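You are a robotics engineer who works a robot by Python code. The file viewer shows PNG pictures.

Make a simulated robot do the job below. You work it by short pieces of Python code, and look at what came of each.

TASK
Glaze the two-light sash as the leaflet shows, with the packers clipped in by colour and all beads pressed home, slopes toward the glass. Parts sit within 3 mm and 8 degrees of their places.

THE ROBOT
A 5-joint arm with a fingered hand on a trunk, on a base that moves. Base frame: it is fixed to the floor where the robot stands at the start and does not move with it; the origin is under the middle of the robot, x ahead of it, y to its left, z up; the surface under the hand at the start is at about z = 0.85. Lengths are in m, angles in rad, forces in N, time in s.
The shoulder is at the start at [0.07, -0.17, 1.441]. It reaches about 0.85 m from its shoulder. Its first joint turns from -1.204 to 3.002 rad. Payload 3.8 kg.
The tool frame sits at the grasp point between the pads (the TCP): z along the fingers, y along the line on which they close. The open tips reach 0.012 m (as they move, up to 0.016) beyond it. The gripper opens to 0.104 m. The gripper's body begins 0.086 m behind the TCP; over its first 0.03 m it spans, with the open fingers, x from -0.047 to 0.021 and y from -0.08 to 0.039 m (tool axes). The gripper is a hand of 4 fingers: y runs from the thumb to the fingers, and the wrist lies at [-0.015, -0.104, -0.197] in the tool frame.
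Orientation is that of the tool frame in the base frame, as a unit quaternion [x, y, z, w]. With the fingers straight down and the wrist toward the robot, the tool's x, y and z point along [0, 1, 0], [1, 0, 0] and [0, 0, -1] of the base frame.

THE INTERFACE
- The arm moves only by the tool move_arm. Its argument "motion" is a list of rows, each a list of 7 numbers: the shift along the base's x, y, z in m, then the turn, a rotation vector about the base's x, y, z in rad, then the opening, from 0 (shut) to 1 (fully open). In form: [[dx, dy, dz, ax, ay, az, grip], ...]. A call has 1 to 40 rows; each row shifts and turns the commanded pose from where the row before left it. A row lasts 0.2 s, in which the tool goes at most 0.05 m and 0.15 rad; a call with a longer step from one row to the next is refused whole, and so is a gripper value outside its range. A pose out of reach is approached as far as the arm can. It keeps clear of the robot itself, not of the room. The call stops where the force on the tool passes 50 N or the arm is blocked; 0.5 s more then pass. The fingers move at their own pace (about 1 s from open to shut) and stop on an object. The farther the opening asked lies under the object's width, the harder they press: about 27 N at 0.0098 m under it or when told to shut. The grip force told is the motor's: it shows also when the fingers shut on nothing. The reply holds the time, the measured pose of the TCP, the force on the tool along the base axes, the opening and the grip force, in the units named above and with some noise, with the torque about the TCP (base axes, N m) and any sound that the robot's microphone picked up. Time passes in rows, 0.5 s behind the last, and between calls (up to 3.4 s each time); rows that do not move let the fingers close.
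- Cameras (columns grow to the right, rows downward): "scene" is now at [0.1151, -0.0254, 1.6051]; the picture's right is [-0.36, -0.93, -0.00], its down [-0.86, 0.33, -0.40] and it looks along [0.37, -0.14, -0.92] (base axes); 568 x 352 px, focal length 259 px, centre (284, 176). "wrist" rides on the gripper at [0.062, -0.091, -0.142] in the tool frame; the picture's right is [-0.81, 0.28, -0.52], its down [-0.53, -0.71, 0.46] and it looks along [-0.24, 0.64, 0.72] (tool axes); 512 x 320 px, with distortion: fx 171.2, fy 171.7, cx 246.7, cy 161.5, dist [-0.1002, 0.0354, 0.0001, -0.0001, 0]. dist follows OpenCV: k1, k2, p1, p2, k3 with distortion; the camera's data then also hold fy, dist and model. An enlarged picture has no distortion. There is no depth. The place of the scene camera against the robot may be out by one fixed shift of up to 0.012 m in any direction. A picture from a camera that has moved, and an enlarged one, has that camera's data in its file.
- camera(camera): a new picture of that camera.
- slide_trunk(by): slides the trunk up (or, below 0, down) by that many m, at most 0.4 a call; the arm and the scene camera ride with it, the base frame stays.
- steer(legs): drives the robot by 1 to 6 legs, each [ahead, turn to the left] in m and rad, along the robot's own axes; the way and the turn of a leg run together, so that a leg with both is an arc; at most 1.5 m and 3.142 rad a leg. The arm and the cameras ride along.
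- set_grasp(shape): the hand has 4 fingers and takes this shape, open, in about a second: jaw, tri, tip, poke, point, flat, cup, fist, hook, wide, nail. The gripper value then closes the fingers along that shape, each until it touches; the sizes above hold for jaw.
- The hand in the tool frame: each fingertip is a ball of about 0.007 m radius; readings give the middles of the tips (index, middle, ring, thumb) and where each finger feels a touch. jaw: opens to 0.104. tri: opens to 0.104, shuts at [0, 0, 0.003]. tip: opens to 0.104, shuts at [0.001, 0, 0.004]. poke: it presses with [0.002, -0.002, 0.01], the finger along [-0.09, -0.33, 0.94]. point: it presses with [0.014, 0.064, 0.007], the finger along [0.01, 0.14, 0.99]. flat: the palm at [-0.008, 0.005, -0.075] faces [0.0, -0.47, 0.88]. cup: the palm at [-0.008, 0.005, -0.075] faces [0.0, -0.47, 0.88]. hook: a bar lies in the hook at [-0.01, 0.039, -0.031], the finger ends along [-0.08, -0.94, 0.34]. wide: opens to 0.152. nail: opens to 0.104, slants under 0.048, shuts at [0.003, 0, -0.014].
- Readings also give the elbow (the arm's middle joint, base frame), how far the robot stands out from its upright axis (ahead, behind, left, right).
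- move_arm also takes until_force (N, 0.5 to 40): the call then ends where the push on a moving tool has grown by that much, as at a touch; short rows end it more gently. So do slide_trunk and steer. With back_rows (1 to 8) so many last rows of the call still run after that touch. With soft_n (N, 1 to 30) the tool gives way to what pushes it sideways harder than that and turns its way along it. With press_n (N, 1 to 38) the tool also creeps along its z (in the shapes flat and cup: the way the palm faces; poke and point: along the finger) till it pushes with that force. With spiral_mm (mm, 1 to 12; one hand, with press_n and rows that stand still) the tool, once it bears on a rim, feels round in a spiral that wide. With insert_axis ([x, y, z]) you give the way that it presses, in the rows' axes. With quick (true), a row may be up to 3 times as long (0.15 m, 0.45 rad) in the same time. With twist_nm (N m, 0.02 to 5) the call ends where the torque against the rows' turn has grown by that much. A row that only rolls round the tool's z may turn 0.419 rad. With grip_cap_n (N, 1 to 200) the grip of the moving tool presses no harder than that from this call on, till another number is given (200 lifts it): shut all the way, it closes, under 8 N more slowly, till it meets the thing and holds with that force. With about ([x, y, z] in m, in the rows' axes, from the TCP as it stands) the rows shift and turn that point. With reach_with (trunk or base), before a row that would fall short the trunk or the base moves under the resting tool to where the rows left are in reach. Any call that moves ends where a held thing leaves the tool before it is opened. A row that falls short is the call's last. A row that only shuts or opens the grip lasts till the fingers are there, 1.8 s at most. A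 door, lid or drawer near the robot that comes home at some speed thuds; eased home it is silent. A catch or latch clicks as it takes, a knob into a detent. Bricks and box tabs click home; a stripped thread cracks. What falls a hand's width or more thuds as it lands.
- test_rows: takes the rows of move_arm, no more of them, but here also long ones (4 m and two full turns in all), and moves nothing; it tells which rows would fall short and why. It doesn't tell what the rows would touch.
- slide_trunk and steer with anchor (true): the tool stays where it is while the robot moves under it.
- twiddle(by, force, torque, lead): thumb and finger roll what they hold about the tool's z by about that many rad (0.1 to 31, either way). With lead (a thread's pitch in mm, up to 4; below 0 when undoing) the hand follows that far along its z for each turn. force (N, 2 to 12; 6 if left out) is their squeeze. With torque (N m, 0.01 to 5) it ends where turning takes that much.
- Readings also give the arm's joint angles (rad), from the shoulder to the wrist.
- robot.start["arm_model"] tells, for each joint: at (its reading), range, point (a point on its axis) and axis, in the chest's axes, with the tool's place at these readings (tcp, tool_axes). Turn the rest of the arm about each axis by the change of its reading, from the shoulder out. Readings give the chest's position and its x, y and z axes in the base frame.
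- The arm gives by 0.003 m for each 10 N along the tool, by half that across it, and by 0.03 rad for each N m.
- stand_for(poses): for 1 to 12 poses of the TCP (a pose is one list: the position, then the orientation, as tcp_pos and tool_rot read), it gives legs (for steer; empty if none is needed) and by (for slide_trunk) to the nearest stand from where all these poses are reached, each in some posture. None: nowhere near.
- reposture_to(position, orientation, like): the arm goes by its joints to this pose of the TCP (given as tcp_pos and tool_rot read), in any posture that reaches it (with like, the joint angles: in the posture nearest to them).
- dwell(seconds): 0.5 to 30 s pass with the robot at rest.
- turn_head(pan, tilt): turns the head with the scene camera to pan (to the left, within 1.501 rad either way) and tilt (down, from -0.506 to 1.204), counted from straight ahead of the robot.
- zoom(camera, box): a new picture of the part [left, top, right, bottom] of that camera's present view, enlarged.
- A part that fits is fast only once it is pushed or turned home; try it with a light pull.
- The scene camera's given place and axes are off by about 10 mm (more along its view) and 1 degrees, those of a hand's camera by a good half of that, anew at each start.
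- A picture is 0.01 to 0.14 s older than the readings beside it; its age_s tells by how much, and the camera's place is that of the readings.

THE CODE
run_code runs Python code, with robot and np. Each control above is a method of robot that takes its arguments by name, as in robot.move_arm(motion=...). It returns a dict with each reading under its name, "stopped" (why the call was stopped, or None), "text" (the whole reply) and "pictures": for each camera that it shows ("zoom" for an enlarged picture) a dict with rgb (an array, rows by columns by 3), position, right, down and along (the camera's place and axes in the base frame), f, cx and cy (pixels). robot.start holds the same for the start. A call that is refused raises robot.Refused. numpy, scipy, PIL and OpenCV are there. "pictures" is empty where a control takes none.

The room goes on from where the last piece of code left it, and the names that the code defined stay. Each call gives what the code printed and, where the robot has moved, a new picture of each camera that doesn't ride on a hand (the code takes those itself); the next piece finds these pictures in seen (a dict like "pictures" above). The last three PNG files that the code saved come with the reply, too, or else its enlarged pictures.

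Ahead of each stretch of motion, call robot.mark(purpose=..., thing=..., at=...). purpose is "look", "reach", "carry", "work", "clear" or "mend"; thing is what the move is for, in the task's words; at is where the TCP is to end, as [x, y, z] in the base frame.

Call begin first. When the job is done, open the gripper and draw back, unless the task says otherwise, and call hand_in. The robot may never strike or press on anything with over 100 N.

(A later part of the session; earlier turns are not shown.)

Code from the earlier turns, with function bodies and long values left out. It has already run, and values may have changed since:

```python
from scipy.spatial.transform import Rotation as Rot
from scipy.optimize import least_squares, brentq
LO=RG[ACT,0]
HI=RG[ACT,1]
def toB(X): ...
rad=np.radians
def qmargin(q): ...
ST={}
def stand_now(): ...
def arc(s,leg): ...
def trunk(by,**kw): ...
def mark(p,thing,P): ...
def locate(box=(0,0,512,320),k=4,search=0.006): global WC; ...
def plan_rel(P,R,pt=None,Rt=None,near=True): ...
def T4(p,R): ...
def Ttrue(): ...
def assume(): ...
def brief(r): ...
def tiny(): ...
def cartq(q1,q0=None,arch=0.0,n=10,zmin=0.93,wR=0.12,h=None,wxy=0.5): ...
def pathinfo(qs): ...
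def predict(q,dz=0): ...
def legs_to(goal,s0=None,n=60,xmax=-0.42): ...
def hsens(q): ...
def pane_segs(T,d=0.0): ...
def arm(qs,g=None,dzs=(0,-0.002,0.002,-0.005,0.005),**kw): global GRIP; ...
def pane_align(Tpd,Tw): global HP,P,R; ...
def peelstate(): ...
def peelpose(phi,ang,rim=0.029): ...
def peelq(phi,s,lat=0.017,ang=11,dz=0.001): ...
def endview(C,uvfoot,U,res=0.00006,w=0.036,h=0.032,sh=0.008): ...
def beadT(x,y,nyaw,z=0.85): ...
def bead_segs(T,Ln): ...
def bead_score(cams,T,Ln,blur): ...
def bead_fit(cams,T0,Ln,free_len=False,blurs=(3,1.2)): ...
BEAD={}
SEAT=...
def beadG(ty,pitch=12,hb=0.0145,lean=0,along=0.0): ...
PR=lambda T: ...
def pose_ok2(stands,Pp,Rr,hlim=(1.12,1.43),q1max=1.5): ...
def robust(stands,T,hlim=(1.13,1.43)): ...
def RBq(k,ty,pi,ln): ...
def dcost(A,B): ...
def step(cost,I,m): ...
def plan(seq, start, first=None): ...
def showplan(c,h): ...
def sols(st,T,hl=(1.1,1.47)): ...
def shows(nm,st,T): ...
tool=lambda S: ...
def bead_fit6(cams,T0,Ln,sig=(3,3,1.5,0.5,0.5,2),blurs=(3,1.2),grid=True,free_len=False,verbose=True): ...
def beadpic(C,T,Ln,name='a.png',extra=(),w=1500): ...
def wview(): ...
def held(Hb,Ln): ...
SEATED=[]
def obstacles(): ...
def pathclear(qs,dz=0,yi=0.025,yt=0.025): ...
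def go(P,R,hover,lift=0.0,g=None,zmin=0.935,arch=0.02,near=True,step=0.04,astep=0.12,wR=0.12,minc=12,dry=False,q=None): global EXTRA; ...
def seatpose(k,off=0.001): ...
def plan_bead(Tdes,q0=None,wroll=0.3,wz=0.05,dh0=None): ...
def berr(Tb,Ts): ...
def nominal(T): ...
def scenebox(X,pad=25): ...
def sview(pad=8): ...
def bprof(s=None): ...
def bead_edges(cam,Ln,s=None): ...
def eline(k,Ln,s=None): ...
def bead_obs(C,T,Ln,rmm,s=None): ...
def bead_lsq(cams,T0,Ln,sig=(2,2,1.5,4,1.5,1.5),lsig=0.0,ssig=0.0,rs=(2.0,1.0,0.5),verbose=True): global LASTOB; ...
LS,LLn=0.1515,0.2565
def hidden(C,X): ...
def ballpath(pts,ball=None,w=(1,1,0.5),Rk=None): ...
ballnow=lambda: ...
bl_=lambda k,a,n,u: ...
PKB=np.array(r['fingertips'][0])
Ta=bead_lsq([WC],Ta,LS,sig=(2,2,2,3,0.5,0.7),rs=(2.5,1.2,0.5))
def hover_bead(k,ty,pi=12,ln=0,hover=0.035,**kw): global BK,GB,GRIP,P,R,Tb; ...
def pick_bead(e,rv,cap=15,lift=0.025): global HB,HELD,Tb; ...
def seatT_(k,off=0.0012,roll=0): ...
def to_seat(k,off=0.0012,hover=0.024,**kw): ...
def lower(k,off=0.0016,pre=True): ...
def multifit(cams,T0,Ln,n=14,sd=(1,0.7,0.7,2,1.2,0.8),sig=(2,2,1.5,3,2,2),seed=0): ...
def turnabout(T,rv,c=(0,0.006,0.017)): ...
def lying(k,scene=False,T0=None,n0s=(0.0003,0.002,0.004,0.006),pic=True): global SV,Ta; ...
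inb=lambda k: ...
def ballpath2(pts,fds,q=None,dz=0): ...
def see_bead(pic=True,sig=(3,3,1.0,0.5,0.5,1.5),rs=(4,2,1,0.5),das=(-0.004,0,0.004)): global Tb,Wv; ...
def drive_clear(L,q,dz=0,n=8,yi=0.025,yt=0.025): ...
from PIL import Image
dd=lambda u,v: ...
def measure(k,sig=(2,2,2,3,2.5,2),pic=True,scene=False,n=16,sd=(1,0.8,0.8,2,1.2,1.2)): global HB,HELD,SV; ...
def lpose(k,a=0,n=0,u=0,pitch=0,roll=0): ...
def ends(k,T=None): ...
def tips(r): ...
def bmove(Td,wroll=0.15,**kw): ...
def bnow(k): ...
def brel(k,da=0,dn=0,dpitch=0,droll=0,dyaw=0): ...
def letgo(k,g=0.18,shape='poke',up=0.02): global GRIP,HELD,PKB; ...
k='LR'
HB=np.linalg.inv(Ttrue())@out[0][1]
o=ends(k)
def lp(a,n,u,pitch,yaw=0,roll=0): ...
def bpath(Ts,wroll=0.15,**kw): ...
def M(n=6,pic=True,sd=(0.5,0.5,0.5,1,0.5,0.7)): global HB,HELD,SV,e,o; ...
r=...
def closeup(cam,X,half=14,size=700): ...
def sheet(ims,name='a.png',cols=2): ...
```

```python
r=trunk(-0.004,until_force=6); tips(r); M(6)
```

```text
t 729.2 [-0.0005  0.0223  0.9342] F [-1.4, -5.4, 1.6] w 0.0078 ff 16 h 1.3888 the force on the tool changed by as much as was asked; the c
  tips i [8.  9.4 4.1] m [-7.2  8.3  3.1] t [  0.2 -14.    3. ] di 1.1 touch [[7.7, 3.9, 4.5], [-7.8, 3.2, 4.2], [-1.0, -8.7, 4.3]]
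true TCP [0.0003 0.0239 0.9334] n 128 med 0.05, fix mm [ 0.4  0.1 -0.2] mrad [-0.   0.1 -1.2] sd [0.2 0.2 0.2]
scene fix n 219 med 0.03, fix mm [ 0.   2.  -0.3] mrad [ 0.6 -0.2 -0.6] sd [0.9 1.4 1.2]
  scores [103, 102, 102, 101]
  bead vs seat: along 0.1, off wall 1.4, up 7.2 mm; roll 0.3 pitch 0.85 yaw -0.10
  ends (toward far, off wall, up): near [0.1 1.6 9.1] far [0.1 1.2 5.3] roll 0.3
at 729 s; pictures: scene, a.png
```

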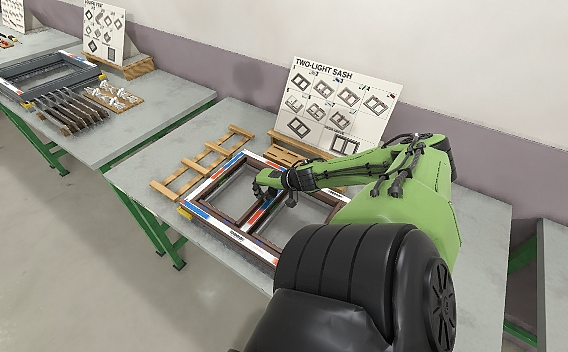

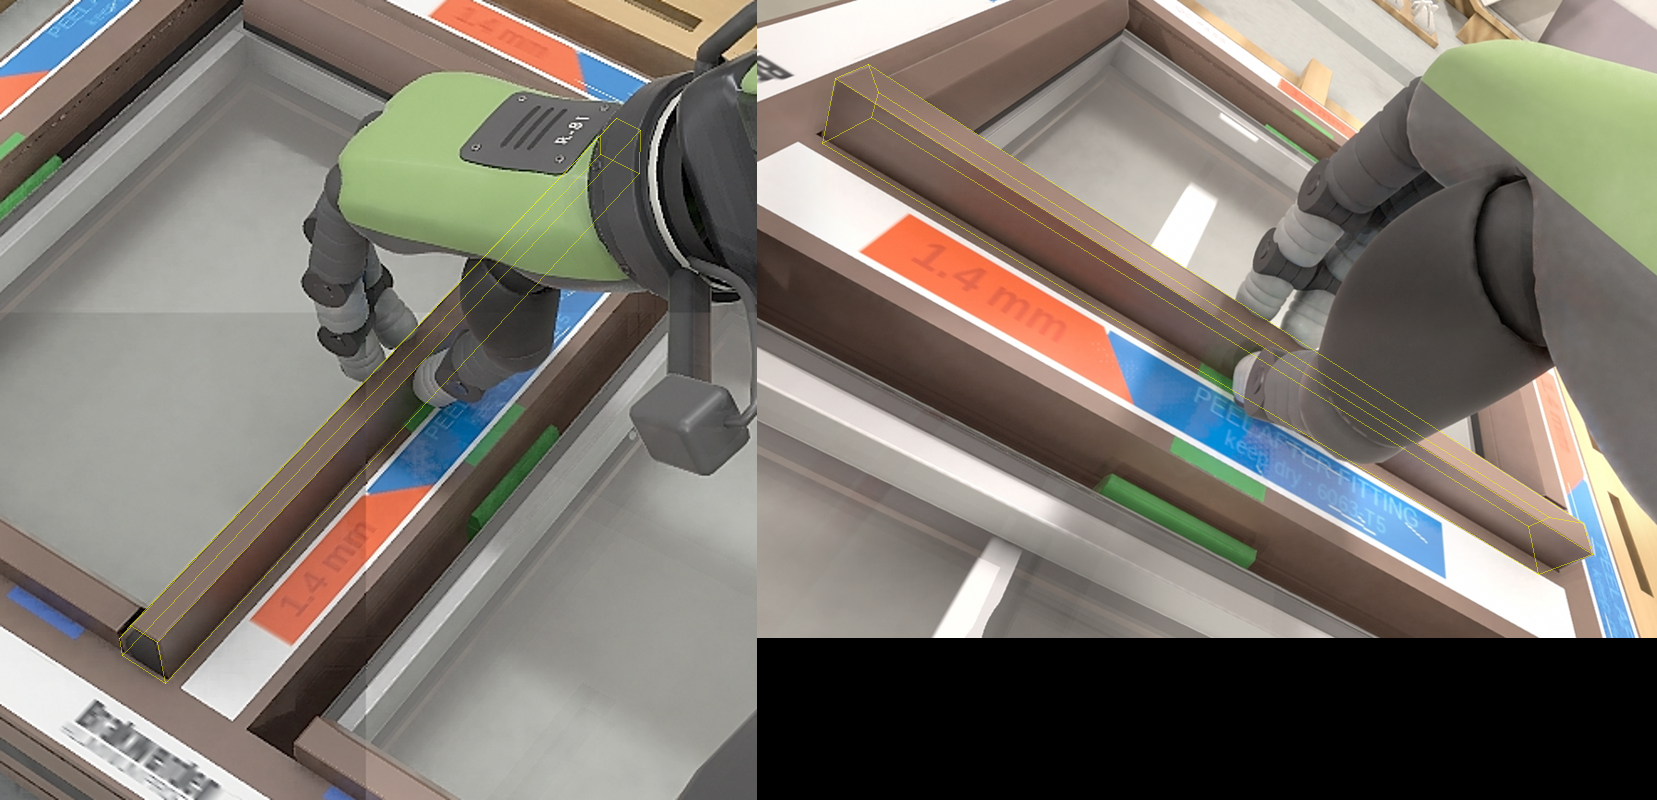

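```python
e=letgo(k)
```

```text
t 730.9 [-0.0025  0.0232  0.9334] F [0.8, 0.4, 3.0] w 0.0197 ff 0 h 1.3900
  tips [0.0085, 0.0141, 0.0038] [-0.0013, -0.0179, 0.0018]
t 731.9 [-0.0013  0.0231  0.952 ] F [0.0, -0.5, 0.4] w 0.0193 ff 0 h 1.4090
t 733.5 [-0.0017  0.0232  0.9524] F [0.0, 0.0, -0.7] w 0.0002 ff 0 h 1.4090
true TCP [0.0005 0.0247 0.9526] n 147 med 0.04, fix mm [ 0.6  0.8 -0.3] mrad [-0.8  0.1 -1.1] sd [0.2 0.2 0.2]
scene fix n 212 med 0.03, fix mm [ 0.1  1.8 -0.3] mrad [ 0.7 -0.2 -0.5] sd [1.  1.4 1.2]
  scores [117, 115, 117, 115]
  bead vs seat: along 0.6, off wall 0.2, up 1.2 mm; roll 0.9 pitch -0.34 yaw -0.30
  ends (toward far, off wall, up): near [0.6 0.9 0.5] far [ 0.6 -0.5  2. ] roll 0.9
[-1.9 11.1 45. ] [ 0.07 -0.06 -1.  ]
at 734 s; pictures: scene, a.png
```

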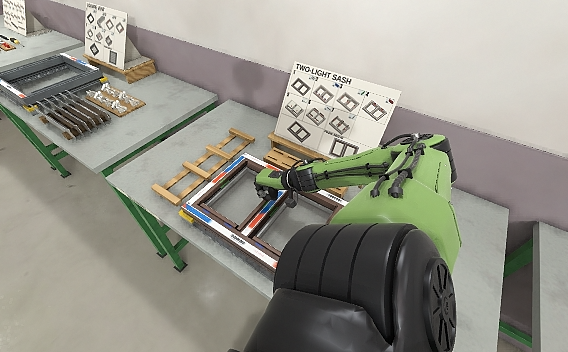

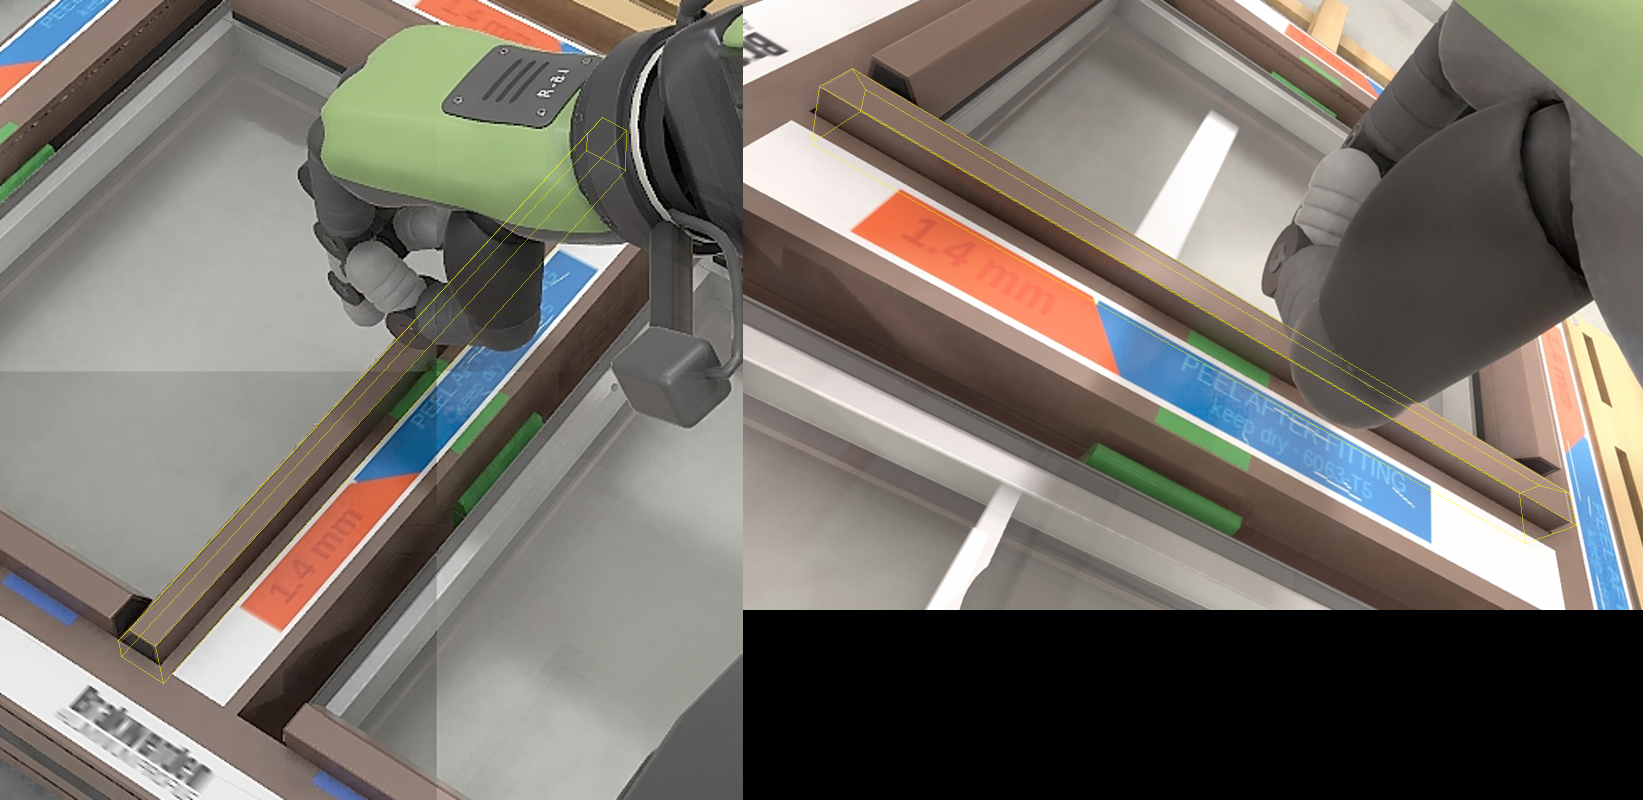

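```python
mark('work','long bead',bl_(k,0,0.004,0.027)-ST['Rt']@PKB)
r=arm(ballpath([bl_(k,0,0.0038,0.036)]),step=0.008); locate((0,0,512,320)); b=inb(k); print(b)
if 1.5<b[1]<6.5:
    r=trunk(-0.02,until_force=20); print(r.get('heard'),r['touch']); e=lying(k,scene=True,n0s=(0,0.001)); ends(k,Ta); print(inb(k))
else: tiny()
```

```text
turn at the end [-0.  0.  0.] [-0.63  1.18  1.5   0.02  1.24]
t 734.8 [0.0012 0.017  0.9439] F [0.0, -1.4, -0.2] w 0.0002 ff 0 h 1.4090
true TCP [0.002  0.0177 0.9437] n 134 med 0.05, fix mm [-0.7  0.1 -0.3] mrad [-1.4 -0.4 -0.5] sd [0.2 0.2 0.2]
[-0.3  4.2 36.1]
t 736.5 [0.0028 0.0201 0.9356] F [0.4, -1.5, 6.7] w 0.0002 ff 0 h 1.3969 the force on the tool changed by as much as was asked; the c snap
snap [[0.0031, -0.0021, 0.0083], None, None, None]
true TCP [0.0031 0.0228 0.9344] n 127 med 0.06, fix mm [ 0.1  0.9 -0.9] mrad [-2.3 -0.9 -1.3] sd [0.2 0.2 0.2]
scene fix n 218 med 0.03, fix mm [ 0.2  1.8 -0.3] mrad [ 0.7 -0.2 -0.9] sd [1.  1.4 1.2]
  scores [107, 108, 107, 108]
  bead vs seat: along -0.0, off wall 0.2, up 1.0 mm; roll 0.9 pitch -0.06 yaw -0.08
  ends (toward far, off wall, up): near [-0.   0.3  0.8] far [-0.  -0.   1.1] roll 0.9
[ 0.8  9.2 26.8]
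at 737 s; pictures: scene, a.png
```

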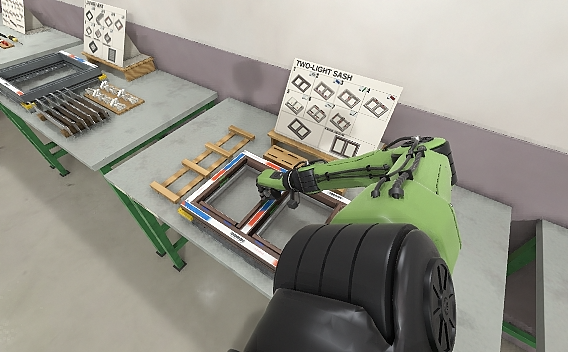

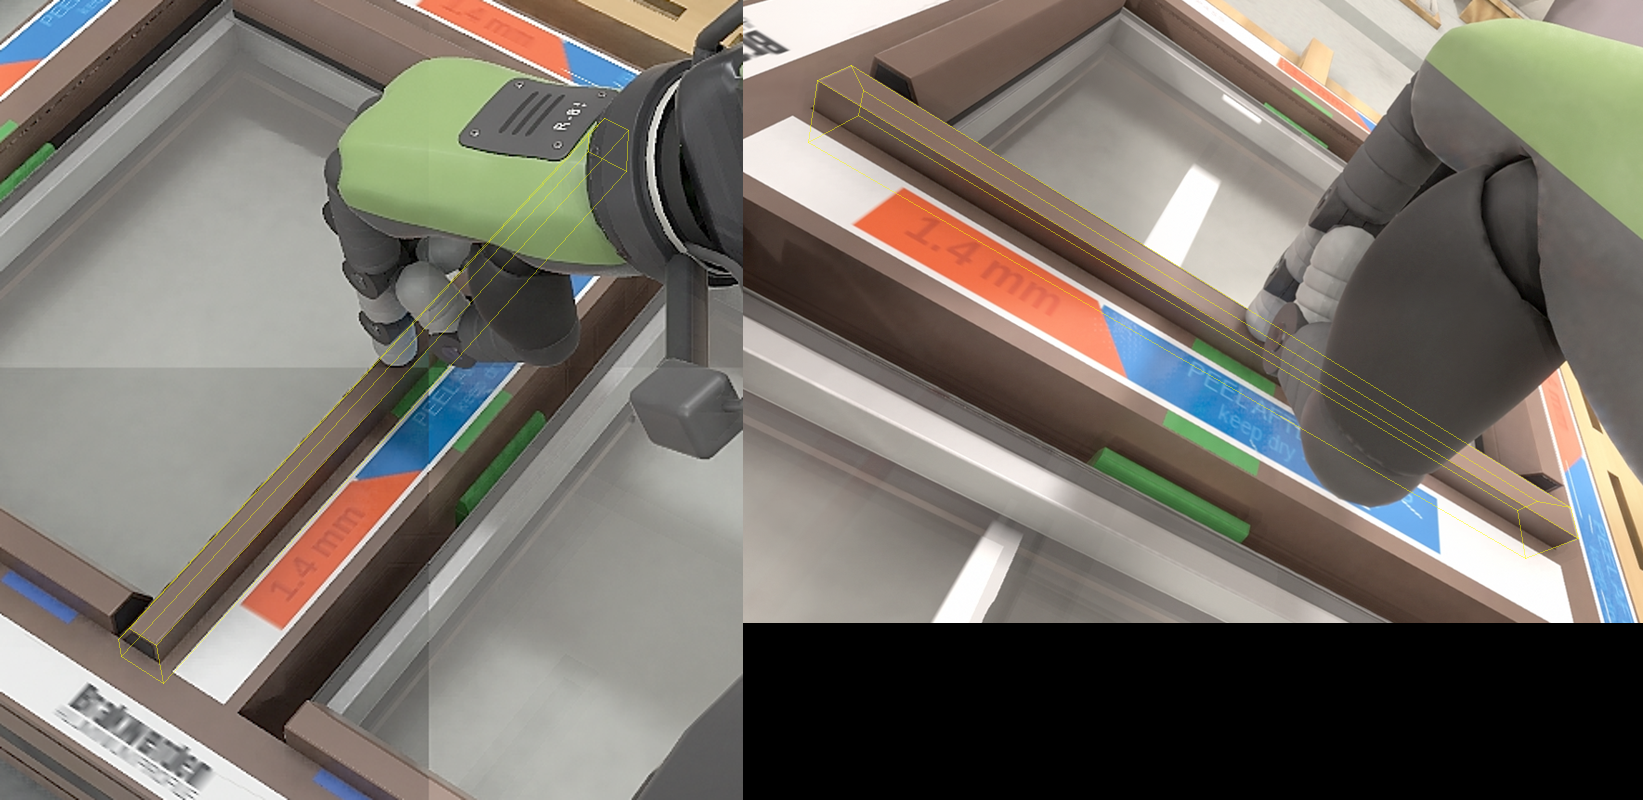

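```python
SEATED.append('LR'); assume()
BEAD['L1s']=(BEAD['L1'][0]@T4([0,0.047,0],np.eye(3)),LLn); print(np.round(BEAD['L1'][0],4))
for seq in ([('L2','LL','F'),('L1s','RL','F')],[('L2','RL','F'),('L1s','LL','F')]):
    print(seq); showplan(*plan(seq,stand_now()))
s=stand_now(); print(s)
for pi,ln in ((8,0),(8,-4),(8,4),(8,8),(10,0),(8,-8)):
    print(pi,ln); shows('  L2',s,BEAD['L2'][0]@beadG('F',pi,lean=ln))
    for kk in ('LL','RL'):
        for d in (0,0.05,0.1,0.15,0.2):
            for t in (-8,0,8):
                u=arc(s,(d,rad(t))); so=sols(u,SEAT[kk]@beadG('F',pi,lean=ln),hl=(1.13,1.44))
                if so and qmargin(so[0][1])>0.11 and u[0]<-0.42: print('     ',kk,d,t,'h %.3f m %.2f s %.1f'%(so[0][0],qmargin(so[0][1]),hsens(so[0][1])[0]),np.round(so[0][1],2))
tiny()
```

```text
[[-1.      0.0016  0.      0.1009]
 [-0.0016 -1.      0.     -0.2692]
 [ 0.      0.      1.      0.85  ]
 [ 0.      0.      0.      1.    ]]
[('L2', 'LL', 'F'), ('L1s', 'RL', 'F')]
cost 1.35
    ('L2', 'F', 8, 0) [-0.475 -0.39  98.007] m 0.13 h 1.41
    ('LL', 'F', 8, 0) [-0.535 -0.23  82.006] m 0.13 h 1.28
    ('L1s', 'F', 8, -8) [-0.535 -0.23  82.006] m 0.14 h 1.42
    ('RL', 'F', 8, -8) [-0.535 -0.23  82.006] m 0.11 h 1.42
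[('L2', 'RL', 'F'), ('L1s', 'LL', 'F')]
cost 1.56
    ('L2', 'F', 8, 0) [-0.475 -0.39  98.007] m 0.13 h 1.41
    ('RL', 'F', 8, 0) [-0.475 -0.39  74.005] m 0.20 h 1.27
    ('L1s', 'F', 8, 8) [-0.475 -0.39  50.004] m 0.17 h 1.24
    ('LL', 'F', 8, 8) [-0.475 -0.39  90.007] m 0.19 h 1.14
(np.float64(-0.47467341737230684), np.float64(-0.4234247721231856), np.float64(1.6793250682798304))
8 0
  L2 ['h 1.415 m 0.11 s 0.9 [-1.04  0.97  0.75  0.77  1.04]']
8 -4
  L2 ['h 1.435 m 0.16 s 0.9 [-0.99  0.93  0.76  0.68  0.96]']
8 4
  L2 ['h 1.396 m 0.08 s 1.0 [-1.07  1.01  0.73  0.87  1.11]']
      LL 0.05 -8 h 1.180 m 0.17 s 1.6 [-0.98  2.39  1.2   0.48  2.4 ]
      LL 0.1 -8 h 1.240 m 0.15 s 1.1 [-1.    2.27  1.38  0.29  2.28]
      LL 0.15 -8 h 1.286 m 0.14 s 0.8 [-1.02  2.14  1.5   0.16  2.15]
      LL 0.2 -8 h 1.323 m 0.12 s 0.7 [-1.03  2.    1.58  0.07  2.01]
      RL 0 -8 h 1.336 m 0.12 s 0.7 [-1.03  1.95  1.64  0.01  1.96]
8 8
  L2 ['h 1.375 m 0.05 s 1.0 [-1.1   1.04  0.69  0.97  1.17]']
      LL 0 0 h 1.149 m 0.16 s 2.4 [-0.99  2.27  0.95  0.71  2.43]
      LL 0.05 -8 h 1.142 m 0.20 s 2.1 [-0.92  2.37  1.16  0.61  2.42]
      LL 0.05 0 h 1.226 m 0.14 s 1.4 [-1.01  2.14  1.16  0.5   2.3 ]
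      LL 0.1 -8 h 1.218 m 0.20 s 1.3 [-0.95  2.24  1.34  0.4   2.29]
      LL 0.1 0 h 1.279 m 0.13 s 1.0 [-1.02  2.01  1.28  0.36  2.17]
      LL 0.15 -8 h 1.272 m 0.17 s 1.0 [-0.98  2.11  1.46  0.27  2.16]
      LL 0.15 0 h 1.321 m 0.12 s 0.9 [-1.03  1.88  1.37  0.28  2.04]
      LL 0.2 -8 h 1.314 m 0.15 s 0.8 [-1.01  1.97  1.54  0.18  2.02]
      LL 0.2 0 h 1.356 m 0.11 s 0.7 [-1.04  1.74  1.42  0.22  1.91]
      RL 0 -8 h 1.329 m 0.14 s 0.7 [-1.01  1.93  1.6   0.12  1.97]
      RL 0.05 -8 h 1.363 m 0.12 s 0.6 [-1.03  1.78  1.64  0.08  1.82]
10 0
  L2 ['h 1.413 m 0.07 s 0.9 [-1.08  1.    0.8   0.72  1.07]']
8 -8
  L2 ['h 1.455 m 0.22 s 0.9 [-0.94  0.88  0.75  0.61  0.87]']
      RL 0.1 0 h 1.436 m 0.11 s 0.7 [-1.04  1.38  1.71 -0.32  1.41]
at 737 s; pictures: a.png
```

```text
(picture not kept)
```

```python
G_=np.array([(x,y,rad(a)) for x in np.arange(-0.63,-0.45,0.02) for y in np.arange(-0.35,-0.09,0.02) for a in np.arange(60,100,2.)])
mLL,hLL=robust(G_,SEAT['LL']@beadG('F',8,lean=0),(1.14,1.43)); out=[]
for ln in (0,-4,-8,-12):
    m1,h1=robust(G_,BEAD['L1s'][0]@beadG('F',8,lean=ln),(1.14,1.435)); m2,h2=robust(G_,SEAT['RL']@beadG('F',8,lean=ln),(1.14,1.44))
    m=np.minimum(m1,m2); I=np.argsort(-m)[:4]; print(ln,[(np.round(G_[i]*[1,1,57.3],2).tolist(),round(m1[i],2),round(m2[i],2),round(mLL[i],2),round(float(np.ravel(h1)[i]),2),round(float(np.ravel(h2)[i]),2)) for i in I])
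    m=np.minimum(m,mLL); I=np.argsort(-m)[:3]; print('    all',[(np.round(G_[i]*[1,1,57.3],2).tolist(),round(m1[i],2),round(m2[i],2),round(mLL[i],2),round(float(np.ravel(hLL)[i]),2)) for i in I])
I=np.argsort(-mLL)[:6]; print('LL',[(np.round(G_[i]*[1,1,57.3],2).tolist(),round(mLL[i],2),round(float(np.ravel(hLL)[i]),2)) for i in I])
tiny()
```

```text
0 [([-0.53, -0.33, 98.01], np.float64(0.12), np.float64(0.1), np.float64(0.05), 1.41, 1.44), ([-0.53, -0.31, 96.01], np.float64(0.12), np.float64(0.09), np.float64(0.06), 1.41, 1.44), ([-0.53, -0.35, 98.01], np.float64(0.13), np.float64(0.09), np.float64(0.05), 1.42, 1.43), ([-0.53, -0.33, 96.01], np.float64(0.12), np.float64(0.09), np.float64(0.06), 1.41, 1.43)]
    all [([-0.59, -0.35, 90.01], np.float64(0.09), np.float64(0.09), np.float64(0.09), 1.16), ([-0.57, -0.35, 90.01], np.float64(0.09), np.float64(0.09), np.float64(0.09), 1.19), ([-0.59, -0.33, 90.01], np.float64(0.09), np.float64(0.09), np.float64(0.09), 1.2)]
-4 [([-0.63, -0.31, 60.0], np.float64(0.1), np.float64(0.14), np.float64(-1.0), 1.24, 1.17), ([-0.63, -0.33, 62.0], np.float64(0.1), np.float64(0.14), np.float64(-1.0), 1.25, 1.18), ([-0.63, -0.35, 64.0], np.float64(0.1), np.float64(0.15), np.float64(-1.0), 1.25, 1.18), ([-0.53, -0.29, 92.01], np.float64(0.15), np.float64(0.1), np.float64(0.08), 1.43, 1.43)]
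    all [([-0.51, -0.23, 86.01], np.float64(0.11), np.float64(0.1), np.float64(0.11), 1.31), ([-0.53, -0.25, 88.01], np.float64(0.12), np.float64(0.1), np.float64(0.1), 1.3), ([-0.55, -0.25, 88.01], np.float64(0.12), np.float64(0.1), np.float64(0.1), 1.3)]
-8 [([-0.55, -0.23, 86.01], np.float64(0.15), np.float64(0.11), np.float64(0.1), 1.41, 1.44), ([-0.55, -0.21, 84.01], np.float64(0.15), np.float64(0.11), np.float64(0.11), 1.4, 1.44), ([-0.55, -0.25, 88.01], np.float64(0.15), np.float64(0.11), np.float64(0.1), 1.42, 1.44), ([-0.63, -0.31, 60.0], np.float64(0.11), np.float64(0.13), np.float64(-1.0), 1.26, 1.2)]
    all [([-0.55, -0.21, 84.01], np.float64(0.15), np.float64(0.11), np.float64(0.11), 1.3), ([-0.53, -0.23, 84.01], np.float64(0.15), np.float64(0.11), np.float64(0.12), 1.29), ([-0.53, -0.21, 82.01], np.float64(0.14), np.float64(0.11), np.float64(0.13), 1.29)]
-12 [([-0.53, -0.17, 78.01], np.float64(0.18), np.float64(0.14), np.float64(0.14), 1.42, 1.44), ([-0.53, -0.15, 76.01], np.float64(0.16), np.float64(0.14), np.float64(0.15), 1.42, 1.44), ([-0.55, -0.19, 80.01], np.float64(0.18), np.float64(0.14), np.float64(0.13), 1.41, 1.43), ([-0.55, -0.17, 78.01], np.float64(0.17), np.float64(0.14), np.float64(0.14), 1.41, 1.43)]
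    all [([-0.53, -0.17, 78.01], np.float64(0.18), np.float64(0.14), np.float64(0.14), 1.3), ([-0.53, -0.15, 76.01], np.float64(0.16), np.float64(0.14), np.float64(0.15), 1.3), ([-0.55, -0.17, 78.01], np.float64(0.17), np.float64(0.14), np.float64(0.14), 1.29)]
LL [([-0.55, -0.11, 66.0], np.float64(0.23), 1.25), ([-0.53, -0.11, 66.0], np.float64(0.23), 1.25), ([-0.57, -0.11, 66.0], np.float64(0.23), 1.24), ([-0.53, -0.13, 68.01], np.float64(0.23), 1.25), ([-0.47, -0.11, 68.01], np.float64(0.23), 1.27), ([-0.59, -0.11, 66.0], np.float64(0.23), 1.23)]
at 737 s; pictures: a.png
```

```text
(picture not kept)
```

```python
for st in [(-0.535,-0.21,80),(-0.535,-0.19,78),(-0.54,-0.2,80)]:
    st=(st[0],st[1],rad(st[2])); shows('LL',st,SEAT['LL']@beadG('F',8,lean=-2))
P,R=PR(BEAD['L2'][0]@beadG('F',8,lean=-2)); q_,dh=plan_rel(P,R,near=False); up=dh+0.035
qs=go(P,R,0.035,zmin=0.95,arch=0.02,near=False,dry=True)
for q in qs: p_,R_=predict(q,up); print(np.round(p_,3),np.round(R_[:,2],2),np.round(q,2))
cl=pathclear(qs,up,0.059,0.06); print(cl)
assert all(v[0]>15 for v in cl.values())
mark('clear','long bead',ST['pt']+[0,0,up]); trunk(up)
e,rv=hover_bead('L2','F',8,-2,arch=0.02,zmin=0.95)
```

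```text
LL ['h 1.286 m 0.12 s 0.8 [-1.03  2.2   1.54  0.1   2.03]']
LL ['h 1.287 m 0.14 s 0.8 [-1.02  2.2   1.58  0.08  2.  ]']
LL ['h 1.292 m 0.12 s 0.8 [-1.03  2.16  1.54  0.1   2.  ]']
  path: rows 13, lowest 0.822, highest TCP 0.936, most tilt 16 deg +0.066 h 1.428 [-1.02  0.95  0.77  0.72  1.  ]
  clear {'FR': (2.1, 'index', '19/31'), 'RR': (-1.7, 'index', '20/31'), 'sashR': (-0.3, 'index', '23/31'), 'sashF': (-0.3, 'index', '23/31'), 'panes': (20.3, 'index', '20/31'), 'L2': (22.1, 'index', '31/31')}
[0.024 0.001 0.995] [-0.03  0.22 -0.97] [-0.7   1.25  1.44  0.13  1.26]
[ 0.045 -0.023  0.991] [-0.03  0.17 -0.99] [-0.77  1.29  1.37  0.24  1.27]
[ 0.066 -0.052  0.985] [-0.03  0.11 -0.99] [-0.83  1.32  1.29  0.35  1.25]
[ 0.085 -0.089  0.974] [-0.03  0.07 -1.  ] [-0.88  1.3   1.2   0.45  1.22]
[ 0.103 -0.132  0.961] [-0.02  0.04 -1.  ] [-0.91  1.25  1.12  0.53  1.18]
[ 0.119 -0.179  0.947] [-0.02  0.01 -1.  ] [-0.94  1.2   1.04  0.61  1.13]
[ 0.131 -0.229  0.936] [-0.01 -0.02 -1.  ] [-0.97  1.14  0.96  0.67  1.08]
[ 0.14  -0.28   0.925] [ 0.   -0.05 -1.  ] [-1.    1.08  0.89  0.71  1.05]
[ 0.147 -0.331  0.915] [ 0.02 -0.09 -1.  ] [-1.01  1.01  0.83  0.72  1.02]
[ 0.152 -0.382  0.904] [ 0.04 -0.14 -0.99] [-1.02  0.95  0.77  0.72  1.  ]
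{'FR': (-5.8, 'index', '21/31'), 'RR': (-7.3, 'index', '22/31'), 'sashR': (-7.7, 'index', '25/31'), 'sashF': (-7.7, 'index', '25/31'), 'panes': (13.0, 'index', '22/31'), 'L1': (21.7, 'index', '29/31')}
Traceback (most recent call last):
  File "code322", line 7, in <module>
    assert all(v[0]>15 for v in cl.values())
           ~~~^^^^^^^^^^^^^^^^^^^^^^^^^^^^^^
AssertionError
at 737 s; pictures: none, as the robot has not moved
```

```python
up=dh+0.045
qs=cartq(q_,arch=0.07,zmin=0.95,h=ST['cp'][2]+up,wR=0.08,n=12)
for q in qs: p_,R_=predict(q,up); print(np.round(p_,3),np.round(R_[:,2],2),np.round(q,2))
print(pathinfo(qs),pathclear(qs,up,0.059,0.06),pathclear(qs,up)); tiny()
```

```text
[0.021 0.008 1.01 ] [-0.04  0.23 -0.97] [-0.69  1.25  1.46  0.09  1.3 ]
[ 0.039 -0.009  1.008] [-0.04  0.17 -0.98] [-0.75  1.31  1.4   0.17  1.34]
[ 0.057 -0.031  1.004] [-0.05  0.12 -0.99] [-0.81  1.34  1.34  0.26  1.36]
[ 0.074 -0.059  0.993] [-0.06  0.08 -0.99] [-0.85  1.32  1.27  0.34  1.36]
[ 0.091 -0.093  0.982] [-0.06  0.05 -1.  ] [-0.88  1.3   1.2   0.42  1.34]
[ 0.106 -0.131  0.971] [-0.06  0.02 -1.  ] [-0.91  1.26  1.12  0.5   1.3 ]
[ 0.12  -0.172  0.96 ] [-0.06 -0.   -1.  ] [-0.94  1.21  1.05  0.57  1.25]
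[ 0.131 -0.214  0.951] [-0.05 -0.03 -1.  ] [-0.97  1.17  0.98  0.64  1.19]
[ 0.139 -0.257  0.942] [-0.03 -0.05 -1.  ] [-0.99  1.11  0.92  0.68  1.14]
[ 0.145 -0.299  0.932] [-0.02 -0.07 -1.  ] [-1.    1.06  0.86  0.71  1.09]
[ 0.149 -0.341  0.923] [ 0.01 -0.1  -0.99] [-1.01  1.    0.81  0.72  1.04]
[ 0.152 -0.382  0.914] [ 0.04 -0.14 -0.99] [-1.02  0.95  0.77  0.72  1.  ]
rows 13, lowest 0.822, highest TCP 0.936, most tilt 16 deg {'FR': (5.9, 'index', '21/31'), 'sashF': (-0.3, 'index', '25/31'), 'RR': (3.0, 'index', '22/31'), 'sashR': (-0.3, 'index', '25/31')} {'FR': (13.6, 'index', '19/31'), 'RR': (10.4, 'index', '20/31'), 'sashR': (9.5, 'index', '23/31'), 'sashF': (9.5, 'index', '23/31')}
at 737 s; pictures: a.png
```

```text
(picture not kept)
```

```python
from scipy.interpolate import PchipInterpolator
from scipy.spatial.transform import Slerp
def viaq(q1,vias,dz=0,n=14,q0=None,wR=(1,1,1),sm=0.5):
    """joint path whose TCP runs through the via points (sash frame, trunk shifted by dz); the orientation gives way"""
    q0=ST['q'] if q0 is None else q0; (p0,Ra),(p1,Rb)=predict(q0,dz),predict(q1,dz); Pn=np.array([p0]+list(vias)+[p1]); t=np.r_[0,np.cumsum(np.linalg.norm(np.diff(Pn,axis=0),axis=1))]; t/=t[-1]
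    s=np.linspace(0,1,n+1); pr=PchipInterpolator(t,Pn)(s); Rr=Slerp([0,1],Rot.from_matrix([Ra,Rb]))(s).as_matrix()
    def res(x):
        Q=np.r_[q0[None],x.reshape(-1,5),q1[None]]; r=[]
        for i in range(1,n):
            p,R_=predict(Q[i],dz); r+=[(p-pr[i])*20,Rot.from_matrix(R_@Rr[i].T).as_rotvec()*wR*0.5,3*np.minimum(np.minimum(Q[i]-LO,HI-Q[i])-0.07,0)]
        return np.concatenate(r+[sm*np.diff(Q,2,axis=0).ravel()])
    x=least_squares(res,np.clip(q0+np.outer(s[1:-1],q1-q0),LO+0.031,HI-0.031).ravel(),max_nfev=40).x
    return list(x.reshape(-1,5))+[q1]
up=dh+0.04
qs=viaq(q_,[[0.07,-0.1,1.0],[0.125,-0.25,0.985],[0.145,-0.34,0.95]],up)
for q in qs: p_,R_=predict(q,up); print(np.round(p_,3),np.round(R_[:,2],2),np.round(q,2))
print(pathinfo(qs),pathclear(qs,up,0.059,0.06),pathclear(qs,up)); tiny()
```

```text
[ 0.021 -0.005  1.004] [-0.09  0.2  -0.98] [-0.73  1.28  1.42  0.2   1.33]
[ 0.037 -0.033  1.003] [-0.15  0.13 -0.98] [-0.81  1.33  1.33  0.36  1.39]
[ 0.052 -0.062  1.001] [-0.2   0.07 -0.98] [-0.86  1.35  1.24  0.51  1.42]
[ 0.067 -0.091  1.   ] [-0.23  0.04 -0.97] [-0.9   1.34  1.16  0.64  1.42]
[ 0.08  -0.121  0.998] [-0.25  0.01 -0.97] [-0.93  1.32  1.08  0.74  1.41]
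[ 0.092 -0.152  0.996] [-0.26 -0.01 -0.96] [-0.96  1.29  1.01  0.83  1.38]
[ 0.104 -0.183  0.993] [-0.26 -0.02 -0.96] [-0.98  1.26  0.94  0.9   1.36]
[ 0.115 -0.214  0.99 ] [-0.26 -0.04 -0.97] [-1.01  1.23  0.89  0.95  1.32]
[ 0.124 -0.244  0.985] [-0.24 -0.06 -0.97] [-1.03  1.2   0.85  0.98  1.29]
[ 0.132 -0.275  0.978] [-0.21 -0.08 -0.97] [-1.05  1.17  0.82  0.98  1.25]
[ 0.139 -0.306  0.967] [-0.17 -0.09 -0.98] [-1.07  1.13  0.8   0.95  1.21]
[ 0.144 -0.335  0.953] [-0.11 -0.11 -0.99] [-1.07  1.08  0.78  0.9   1.15]
[ 0.149 -0.36   0.934] [-0.04 -0.12 -0.99] [-1.06  1.02  0.78  0.83  1.08]
[ 0.152 -0.382  0.909] [ 0.04 -0.14 -0.99] [-1.02  0.95  0.77  0.72  1.  ]
rows 13, lowest 0.822, highest TCP 0.936, most tilt 16 deg {} {}
at 737 s; pictures: a.png
```

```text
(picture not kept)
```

```python
mark('clear','long bead',ST['pt']+[0,0,up]); trunk(up)
BK='L2'; GB=beadG('F',8,lean=-2); Tb,Ln=BEAD[BK]; mark('reach','long bead',P); brief(robot.set_grasp(shape='tri')); GRIP=1.0
r=arm(qs,g=0.33,step=0.04,astep=0.12); ST['fix']=np.zeros(6); assume(); e,rv=see_bead()
```

```text
t 737.9 [0.0028 0.0187 1.0051] F [-0.4, -0.6, 1.3] w 0.0002 ff 0 h 1.4680
t 738.8 [0.0029 0.0192 1.0052] F [-1.0, 0.4, -0.7] w 0.0965 ff 0 h 1.4680
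t 742.0 [ 0.1523 -0.3854  0.9124] F [1.4, -0.6, 0.1] w 0.0342 ff 0 h 1.4680
  scores [64, 69, 70]
  bead [ 0.1514 -0.3775  0.8491] n-yaw -88.0
  hand err (along, across, up) [-1.6  2.3 41.4] deg [-0.5 -0.  -0.1]
at 742 s; pictures: scene, a.png
```

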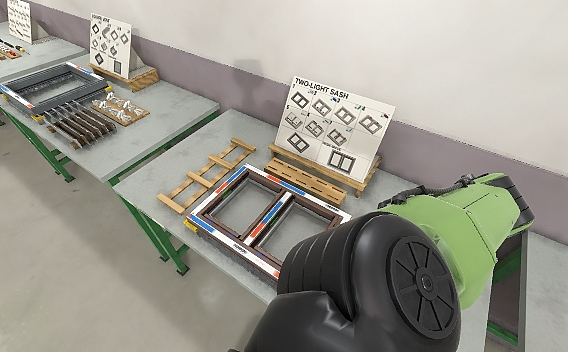

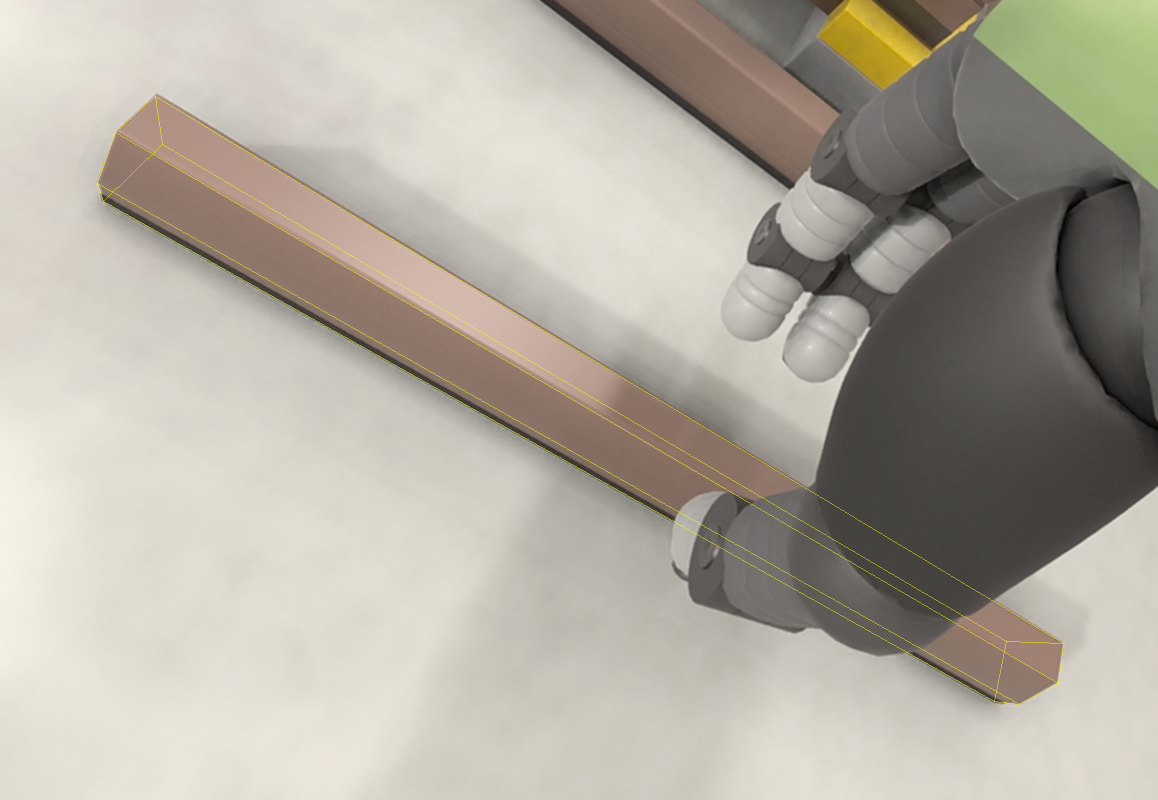

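```python
e[2]-=0.001; pick_bead(e,rv,lift=0.05)
k='LL'; assume(); s=stand_now(); Td=lpose(k,-0.002,-0.006,0,0.8); T=Td@np.linalg.inv(HB)
for st in [(-0.535,-0.21,80),(-0.535,-0.19,78),(-0.535,-0.17,76)]:
    st=(st[0],st[1],rad(st[2])); shows('LL',st,T)
```

```text
t 745.1 [ 0.1519 -0.3844  0.8701] F [-0.8, 0.6, -0.3] w 0.0342 ff 0 h 1.4258
  scores [70, 77, 78]
  bead [ 0.1484 -0.3785  0.8529] n-yaw -88.0
  hand err (along, across, up) [-5.5  0.4 -2. ] deg [-0.9  0.1 -0.2]
t 745.8 [ 0.152  -0.3858  0.8729] F [-0.8, 0.2, -0.1] w 0.0342 ff 0 h 1.4284
t 747.3 [ 0.1523 -0.3854  0.8728] F [0.0, 0.0, 0.5] w 0.0092 ff 13 h 1.4283
  tips [0.009, 0.0101, 0.004] [0.0004, -0.0151, 0.0034]
t 748.0 [ 0.152  -0.3857  0.873 ] F [0.5, 0.0, 0.7] w 0.0075 ff 15 h 1.4283
t 749.3 [ 0.153  -0.3859  0.9215] F [-0.2, -0.4, -0.8] w 0.0073 ff 14 h 1.4789
[[0.0087, 0.0044, 0.0043], [-0.0087, 0.0041, 0.0047], None, [0.0006, -0.0079, 0.0047]]
  bead [ 0.1487 -0.3813  0.9023] n [122] med 0.15 moved [ 0.4  3.9 -0.4] [-3.01 -1.85 -2.71] sd [1.4 0.4 0.9] [0.61 0.39 0.16]  
  touches on the bead [[5.3, -0.7, 13.9], [-12.1, -1.2, 14.7], [-3.2, 11.1, 16.2]] turned [-3.1 -2.  -2.7]
LL ['h 1.285 m 0.09 s 0.8 [-1.06  2.25  1.48  0.15  2.03]']
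LL ['h 1.287 m 0.10 s 0.8 [-1.05  2.26  1.53  0.13  2.01]']
LL ['h 1.287 m 0.11 s 0.8 [-1.04  2.26  1.58  0.1   1.98]']
at 749 s; pictures: scene, a.png
```

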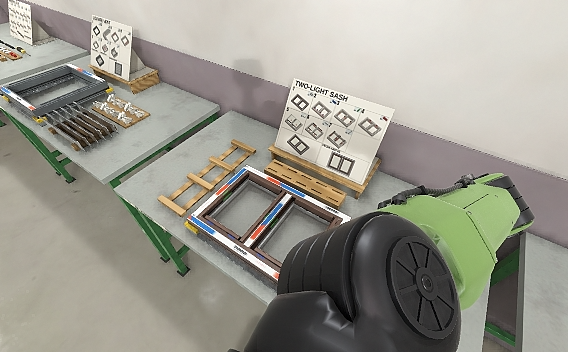

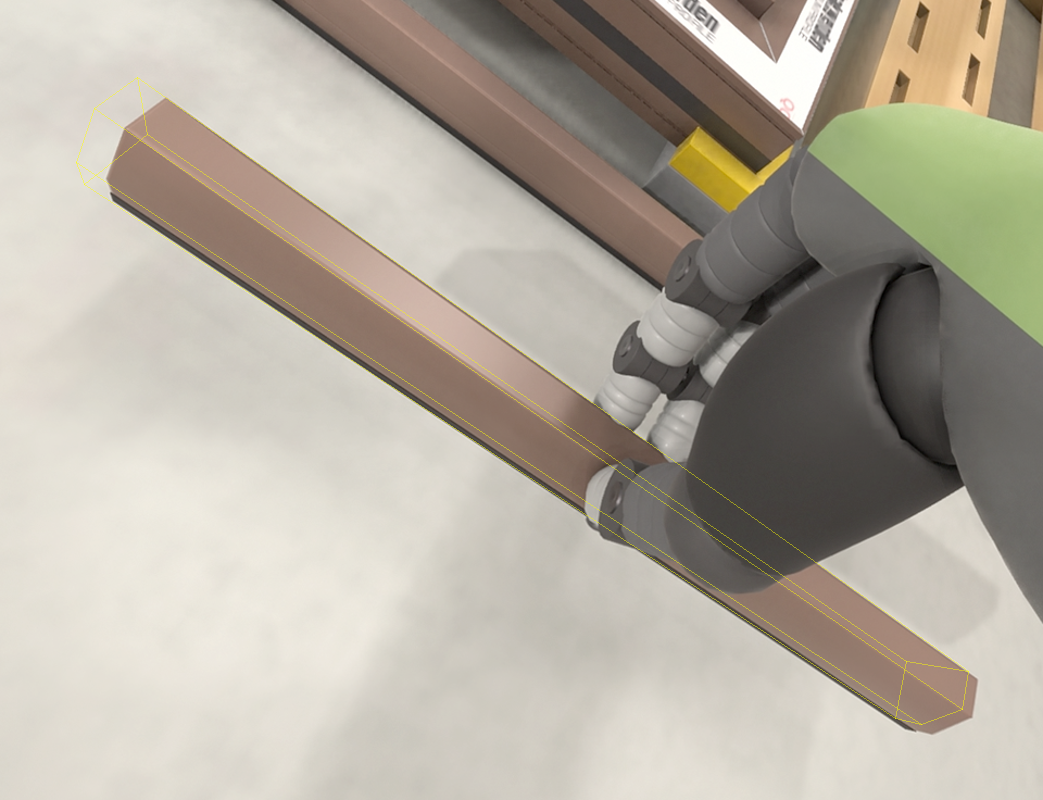

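```python
Wv=wview(); T0=Ttrue()@HB; out=[]
for da in (-0.004,-0.007): out+=multifit([Wv],T0@T4([da,0,-0.002],np.eye(3)),LLn,n=14,sd=(1.5,1,1.5,2,1.2,1),sig=(3,3,3,4,3,3))
out.sort(key=lambda o:-o[0])
for s_,T in out[:5]: print('%.1f'%s_,np.round(T[:3,3],4),np.round(np.degrees(Rot.from_matrix(BEAD['L2'][0][:3,:3].T@T[:3,:3]).as_rotvec()),1))
HB=np.linalg.inv(Ttrue())@out[0][1]; HELD=held(HB,LLn); beadpic(Wv,out[0][1],LLn)
print([np.round((np.linalg.inv(HB)@np.r_[t,1])[:3]*1000,1).tolist() for t in ([0.0087, 0.0044, 0.0043], [-0.0087, 0.0041, 0.0047],[0.0006, -0.0079, 0.0047])])
```

```text
115.2 [ 0.1521 -0.381   0.8993] [ 1.  -0.  -3.3]
114.1 [ 0.1521 -0.381   0.8993] [ 1.  -0.  -3.3]
113.5 [ 0.1522 -0.381   0.8994] [ 1.  -0.1 -3.3]
113.4 [ 0.1521 -0.381   0.8993] [ 1.  -0.1 -3.3]
110.8 [ 0.1523 -0.3811  0.8994] [ 0.9 -0.2 -3.3]
[[8.2, 0.5, 17.1], [-9.2, -0.2, 17.3], [-0.5, 12.2, 18.5]]
at 749 s; pictures: a.png
```

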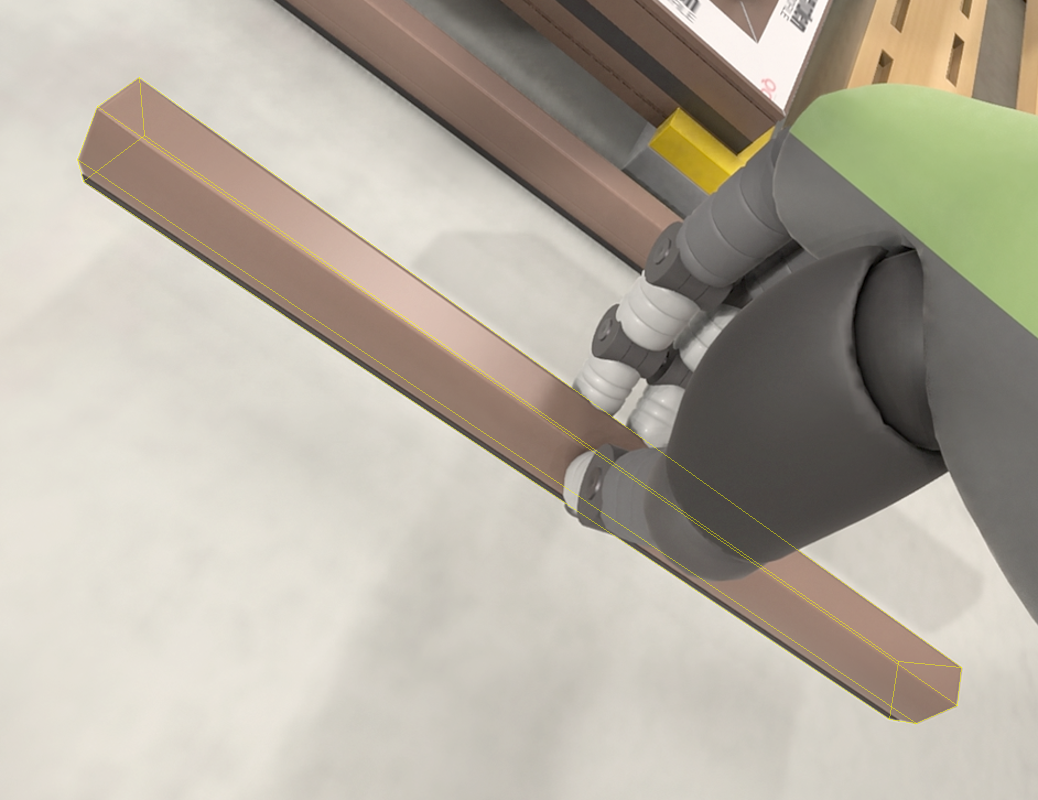

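```python
T=Td@np.linalg.inv(HB)
for st in [(-0.535,-0.21,80),(-0.535,-0.19,78),(-0.535,-0.17,76),(-0.535,-0.17,74)]:
    st=(st[0],st[1],rad(st[2])); shows('LL',st,T)
st=(-0.535,-0.18,rad(76)); h1,q1=max(sols(st,T),key=lambda u:qmargin(u[1])); print(h1,predict(q1)[0])
L=legs_to(np.array(st)); print(drive_clear(L,q1,0))
qs=viaq(q1,[[0.15,-0.355,0.945],[0.135,-0.28,0.985],[0.08,-0.13,1.04]],0,n=16,wR=(0.7,2,0.5))
for q in qs: p_,R_=predict(q); X=p_+HELD@R_.T; print(np.round(p_,3),np.round(R_[:,2],2),np.round(q,2),np.round(X[0],2),np.round(X[-1],2))
print(pathinfo(qs),pathclear(qs)); tiny()
```

```text
LL ['h 1.273 m 0.16 s 0.9 [-0.99  2.19  1.52  0.17  1.98]']
LL ['h 1.274 m 0.17 s 0.9 [-0.98  2.19  1.56  0.15  1.95]']
LL ['h 1.275 m 0.18 s 0.9 [-0.97  2.19  1.61  0.13  1.92]']
LL ['h 1.259 m 0.21 s 1.0 [-0.95  2.25  1.61  0.15  1.96]']
1.2668166510537584 [-0.1054  0.122   1.1376]
  legs [(0.178, 22), (0.078, -42)] cost 0.56
{}
[ 0.15  -0.354  0.945] [ 0.03 -0.11 -0.99] [-1.07  1.03  0.8   0.82  0.94] [ 0.28 -0.33  0.92] [ 0.02 -0.39  0.93]
[ 0.145 -0.321  0.965] [ 0.02 -0.06 -1.  ] [-1.08  1.1   0.82  0.9   0.88] [ 0.26 -0.28  0.94] [ 0.03 -0.37  0.95]
[ 0.137 -0.287  0.981] [ 0.01 -0.02 -1.  ] [-1.08  1.17  0.85  0.97  0.84] [ 0.25 -0.23  0.95] [ 0.03 -0.35  0.96]
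[ 0.128 -0.252  0.996] [-0.01  0.01 -1.  ] [-1.08  1.24  0.88  1.01  0.81] [ 0.23 -0.18  0.97] [ 0.02 -0.33  0.98]
[ 0.117 -0.217  1.009] [-0.02  0.03 -1.  ] [-1.08  1.31  0.93  1.02  0.8 ] [ 0.21 -0.13  0.98] [ 0.02 -0.3   0.99]
[ 0.104 -0.182  1.02 ] [-0.03  0.03 -1.  ] [-1.08  1.38  0.98  1.01  0.81] [ 0.19 -0.09  0.99] [ 0.01 -0.28  1.  ]
[ 0.089 -0.147  1.032] [-0.04  0.02 -1.  ] [-1.08  1.46  1.03  0.99  0.84] [ 0.17 -0.05  1.  ] [ 0.01 -0.25  1.02]
[ 0.074 -0.115  1.044] [-0.04 -0.   -1.  ] [-1.08  1.55  1.08  0.96  0.9 ] [ 0.15 -0.02  1.01] [-0.01 -0.22  1.03]
[ 0.057 -0.083  1.056] [-0.03 -0.04 -1.  ] [-1.08  1.64  1.13  0.92  0.97] [0.13 0.02 1.02] [-0.02 -0.19  1.04]
[ 0.038 -0.051  1.068] [-0.02 -0.07 -1.  ] [-1.08  1.73  1.17  0.88  1.06] [0.11 0.05 1.03] [-0.04 -0.16  1.06]
[ 0.018 -0.021  1.08 ] [-0.   -0.09 -1.  ] [-1.06  1.81  1.23  0.81  1.16] [0.1  0.08 1.04] [-0.06 -0.13  1.07]
[-0.004  0.01   1.092] [ 0.01 -0.11 -0.99] [-1.03  1.88  1.29  0.73  1.27] [0.08 0.1  1.06] [-0.09 -0.09  1.08]
[-0.027  0.039  1.103] [ 0.02 -0.11 -0.99] [-1.    1.94  1.36  0.61  1.4 ] [0.06 0.12 1.07] [-0.12 -0.06  1.09]
[-0.052  0.068  1.115] [ 0.04 -0.11 -0.99] [-0.98  2.02  1.44  0.47  1.56] [0.05 0.14 1.08] [-0.15 -0.02  1.1 ]
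[-0.078  0.095  1.126] [ 0.06 -0.12 -0.99] [-0.97  2.11  1.52  0.31  1.75] [0.03 0.16 1.1 ] [-0.19  0.02  1.11]
[-0.105  0.122  1.138] [ 0.07 -0.1  -0.99] [-0.96  2.22  1.59  0.15  1.95] [0.01 0.17 1.11] [-0.22  0.06  1.12]
rows 19, lowest 0.905, highest TCP 1.139, most tilt 9 deg {}
at 749 s; pictures: a.png
```

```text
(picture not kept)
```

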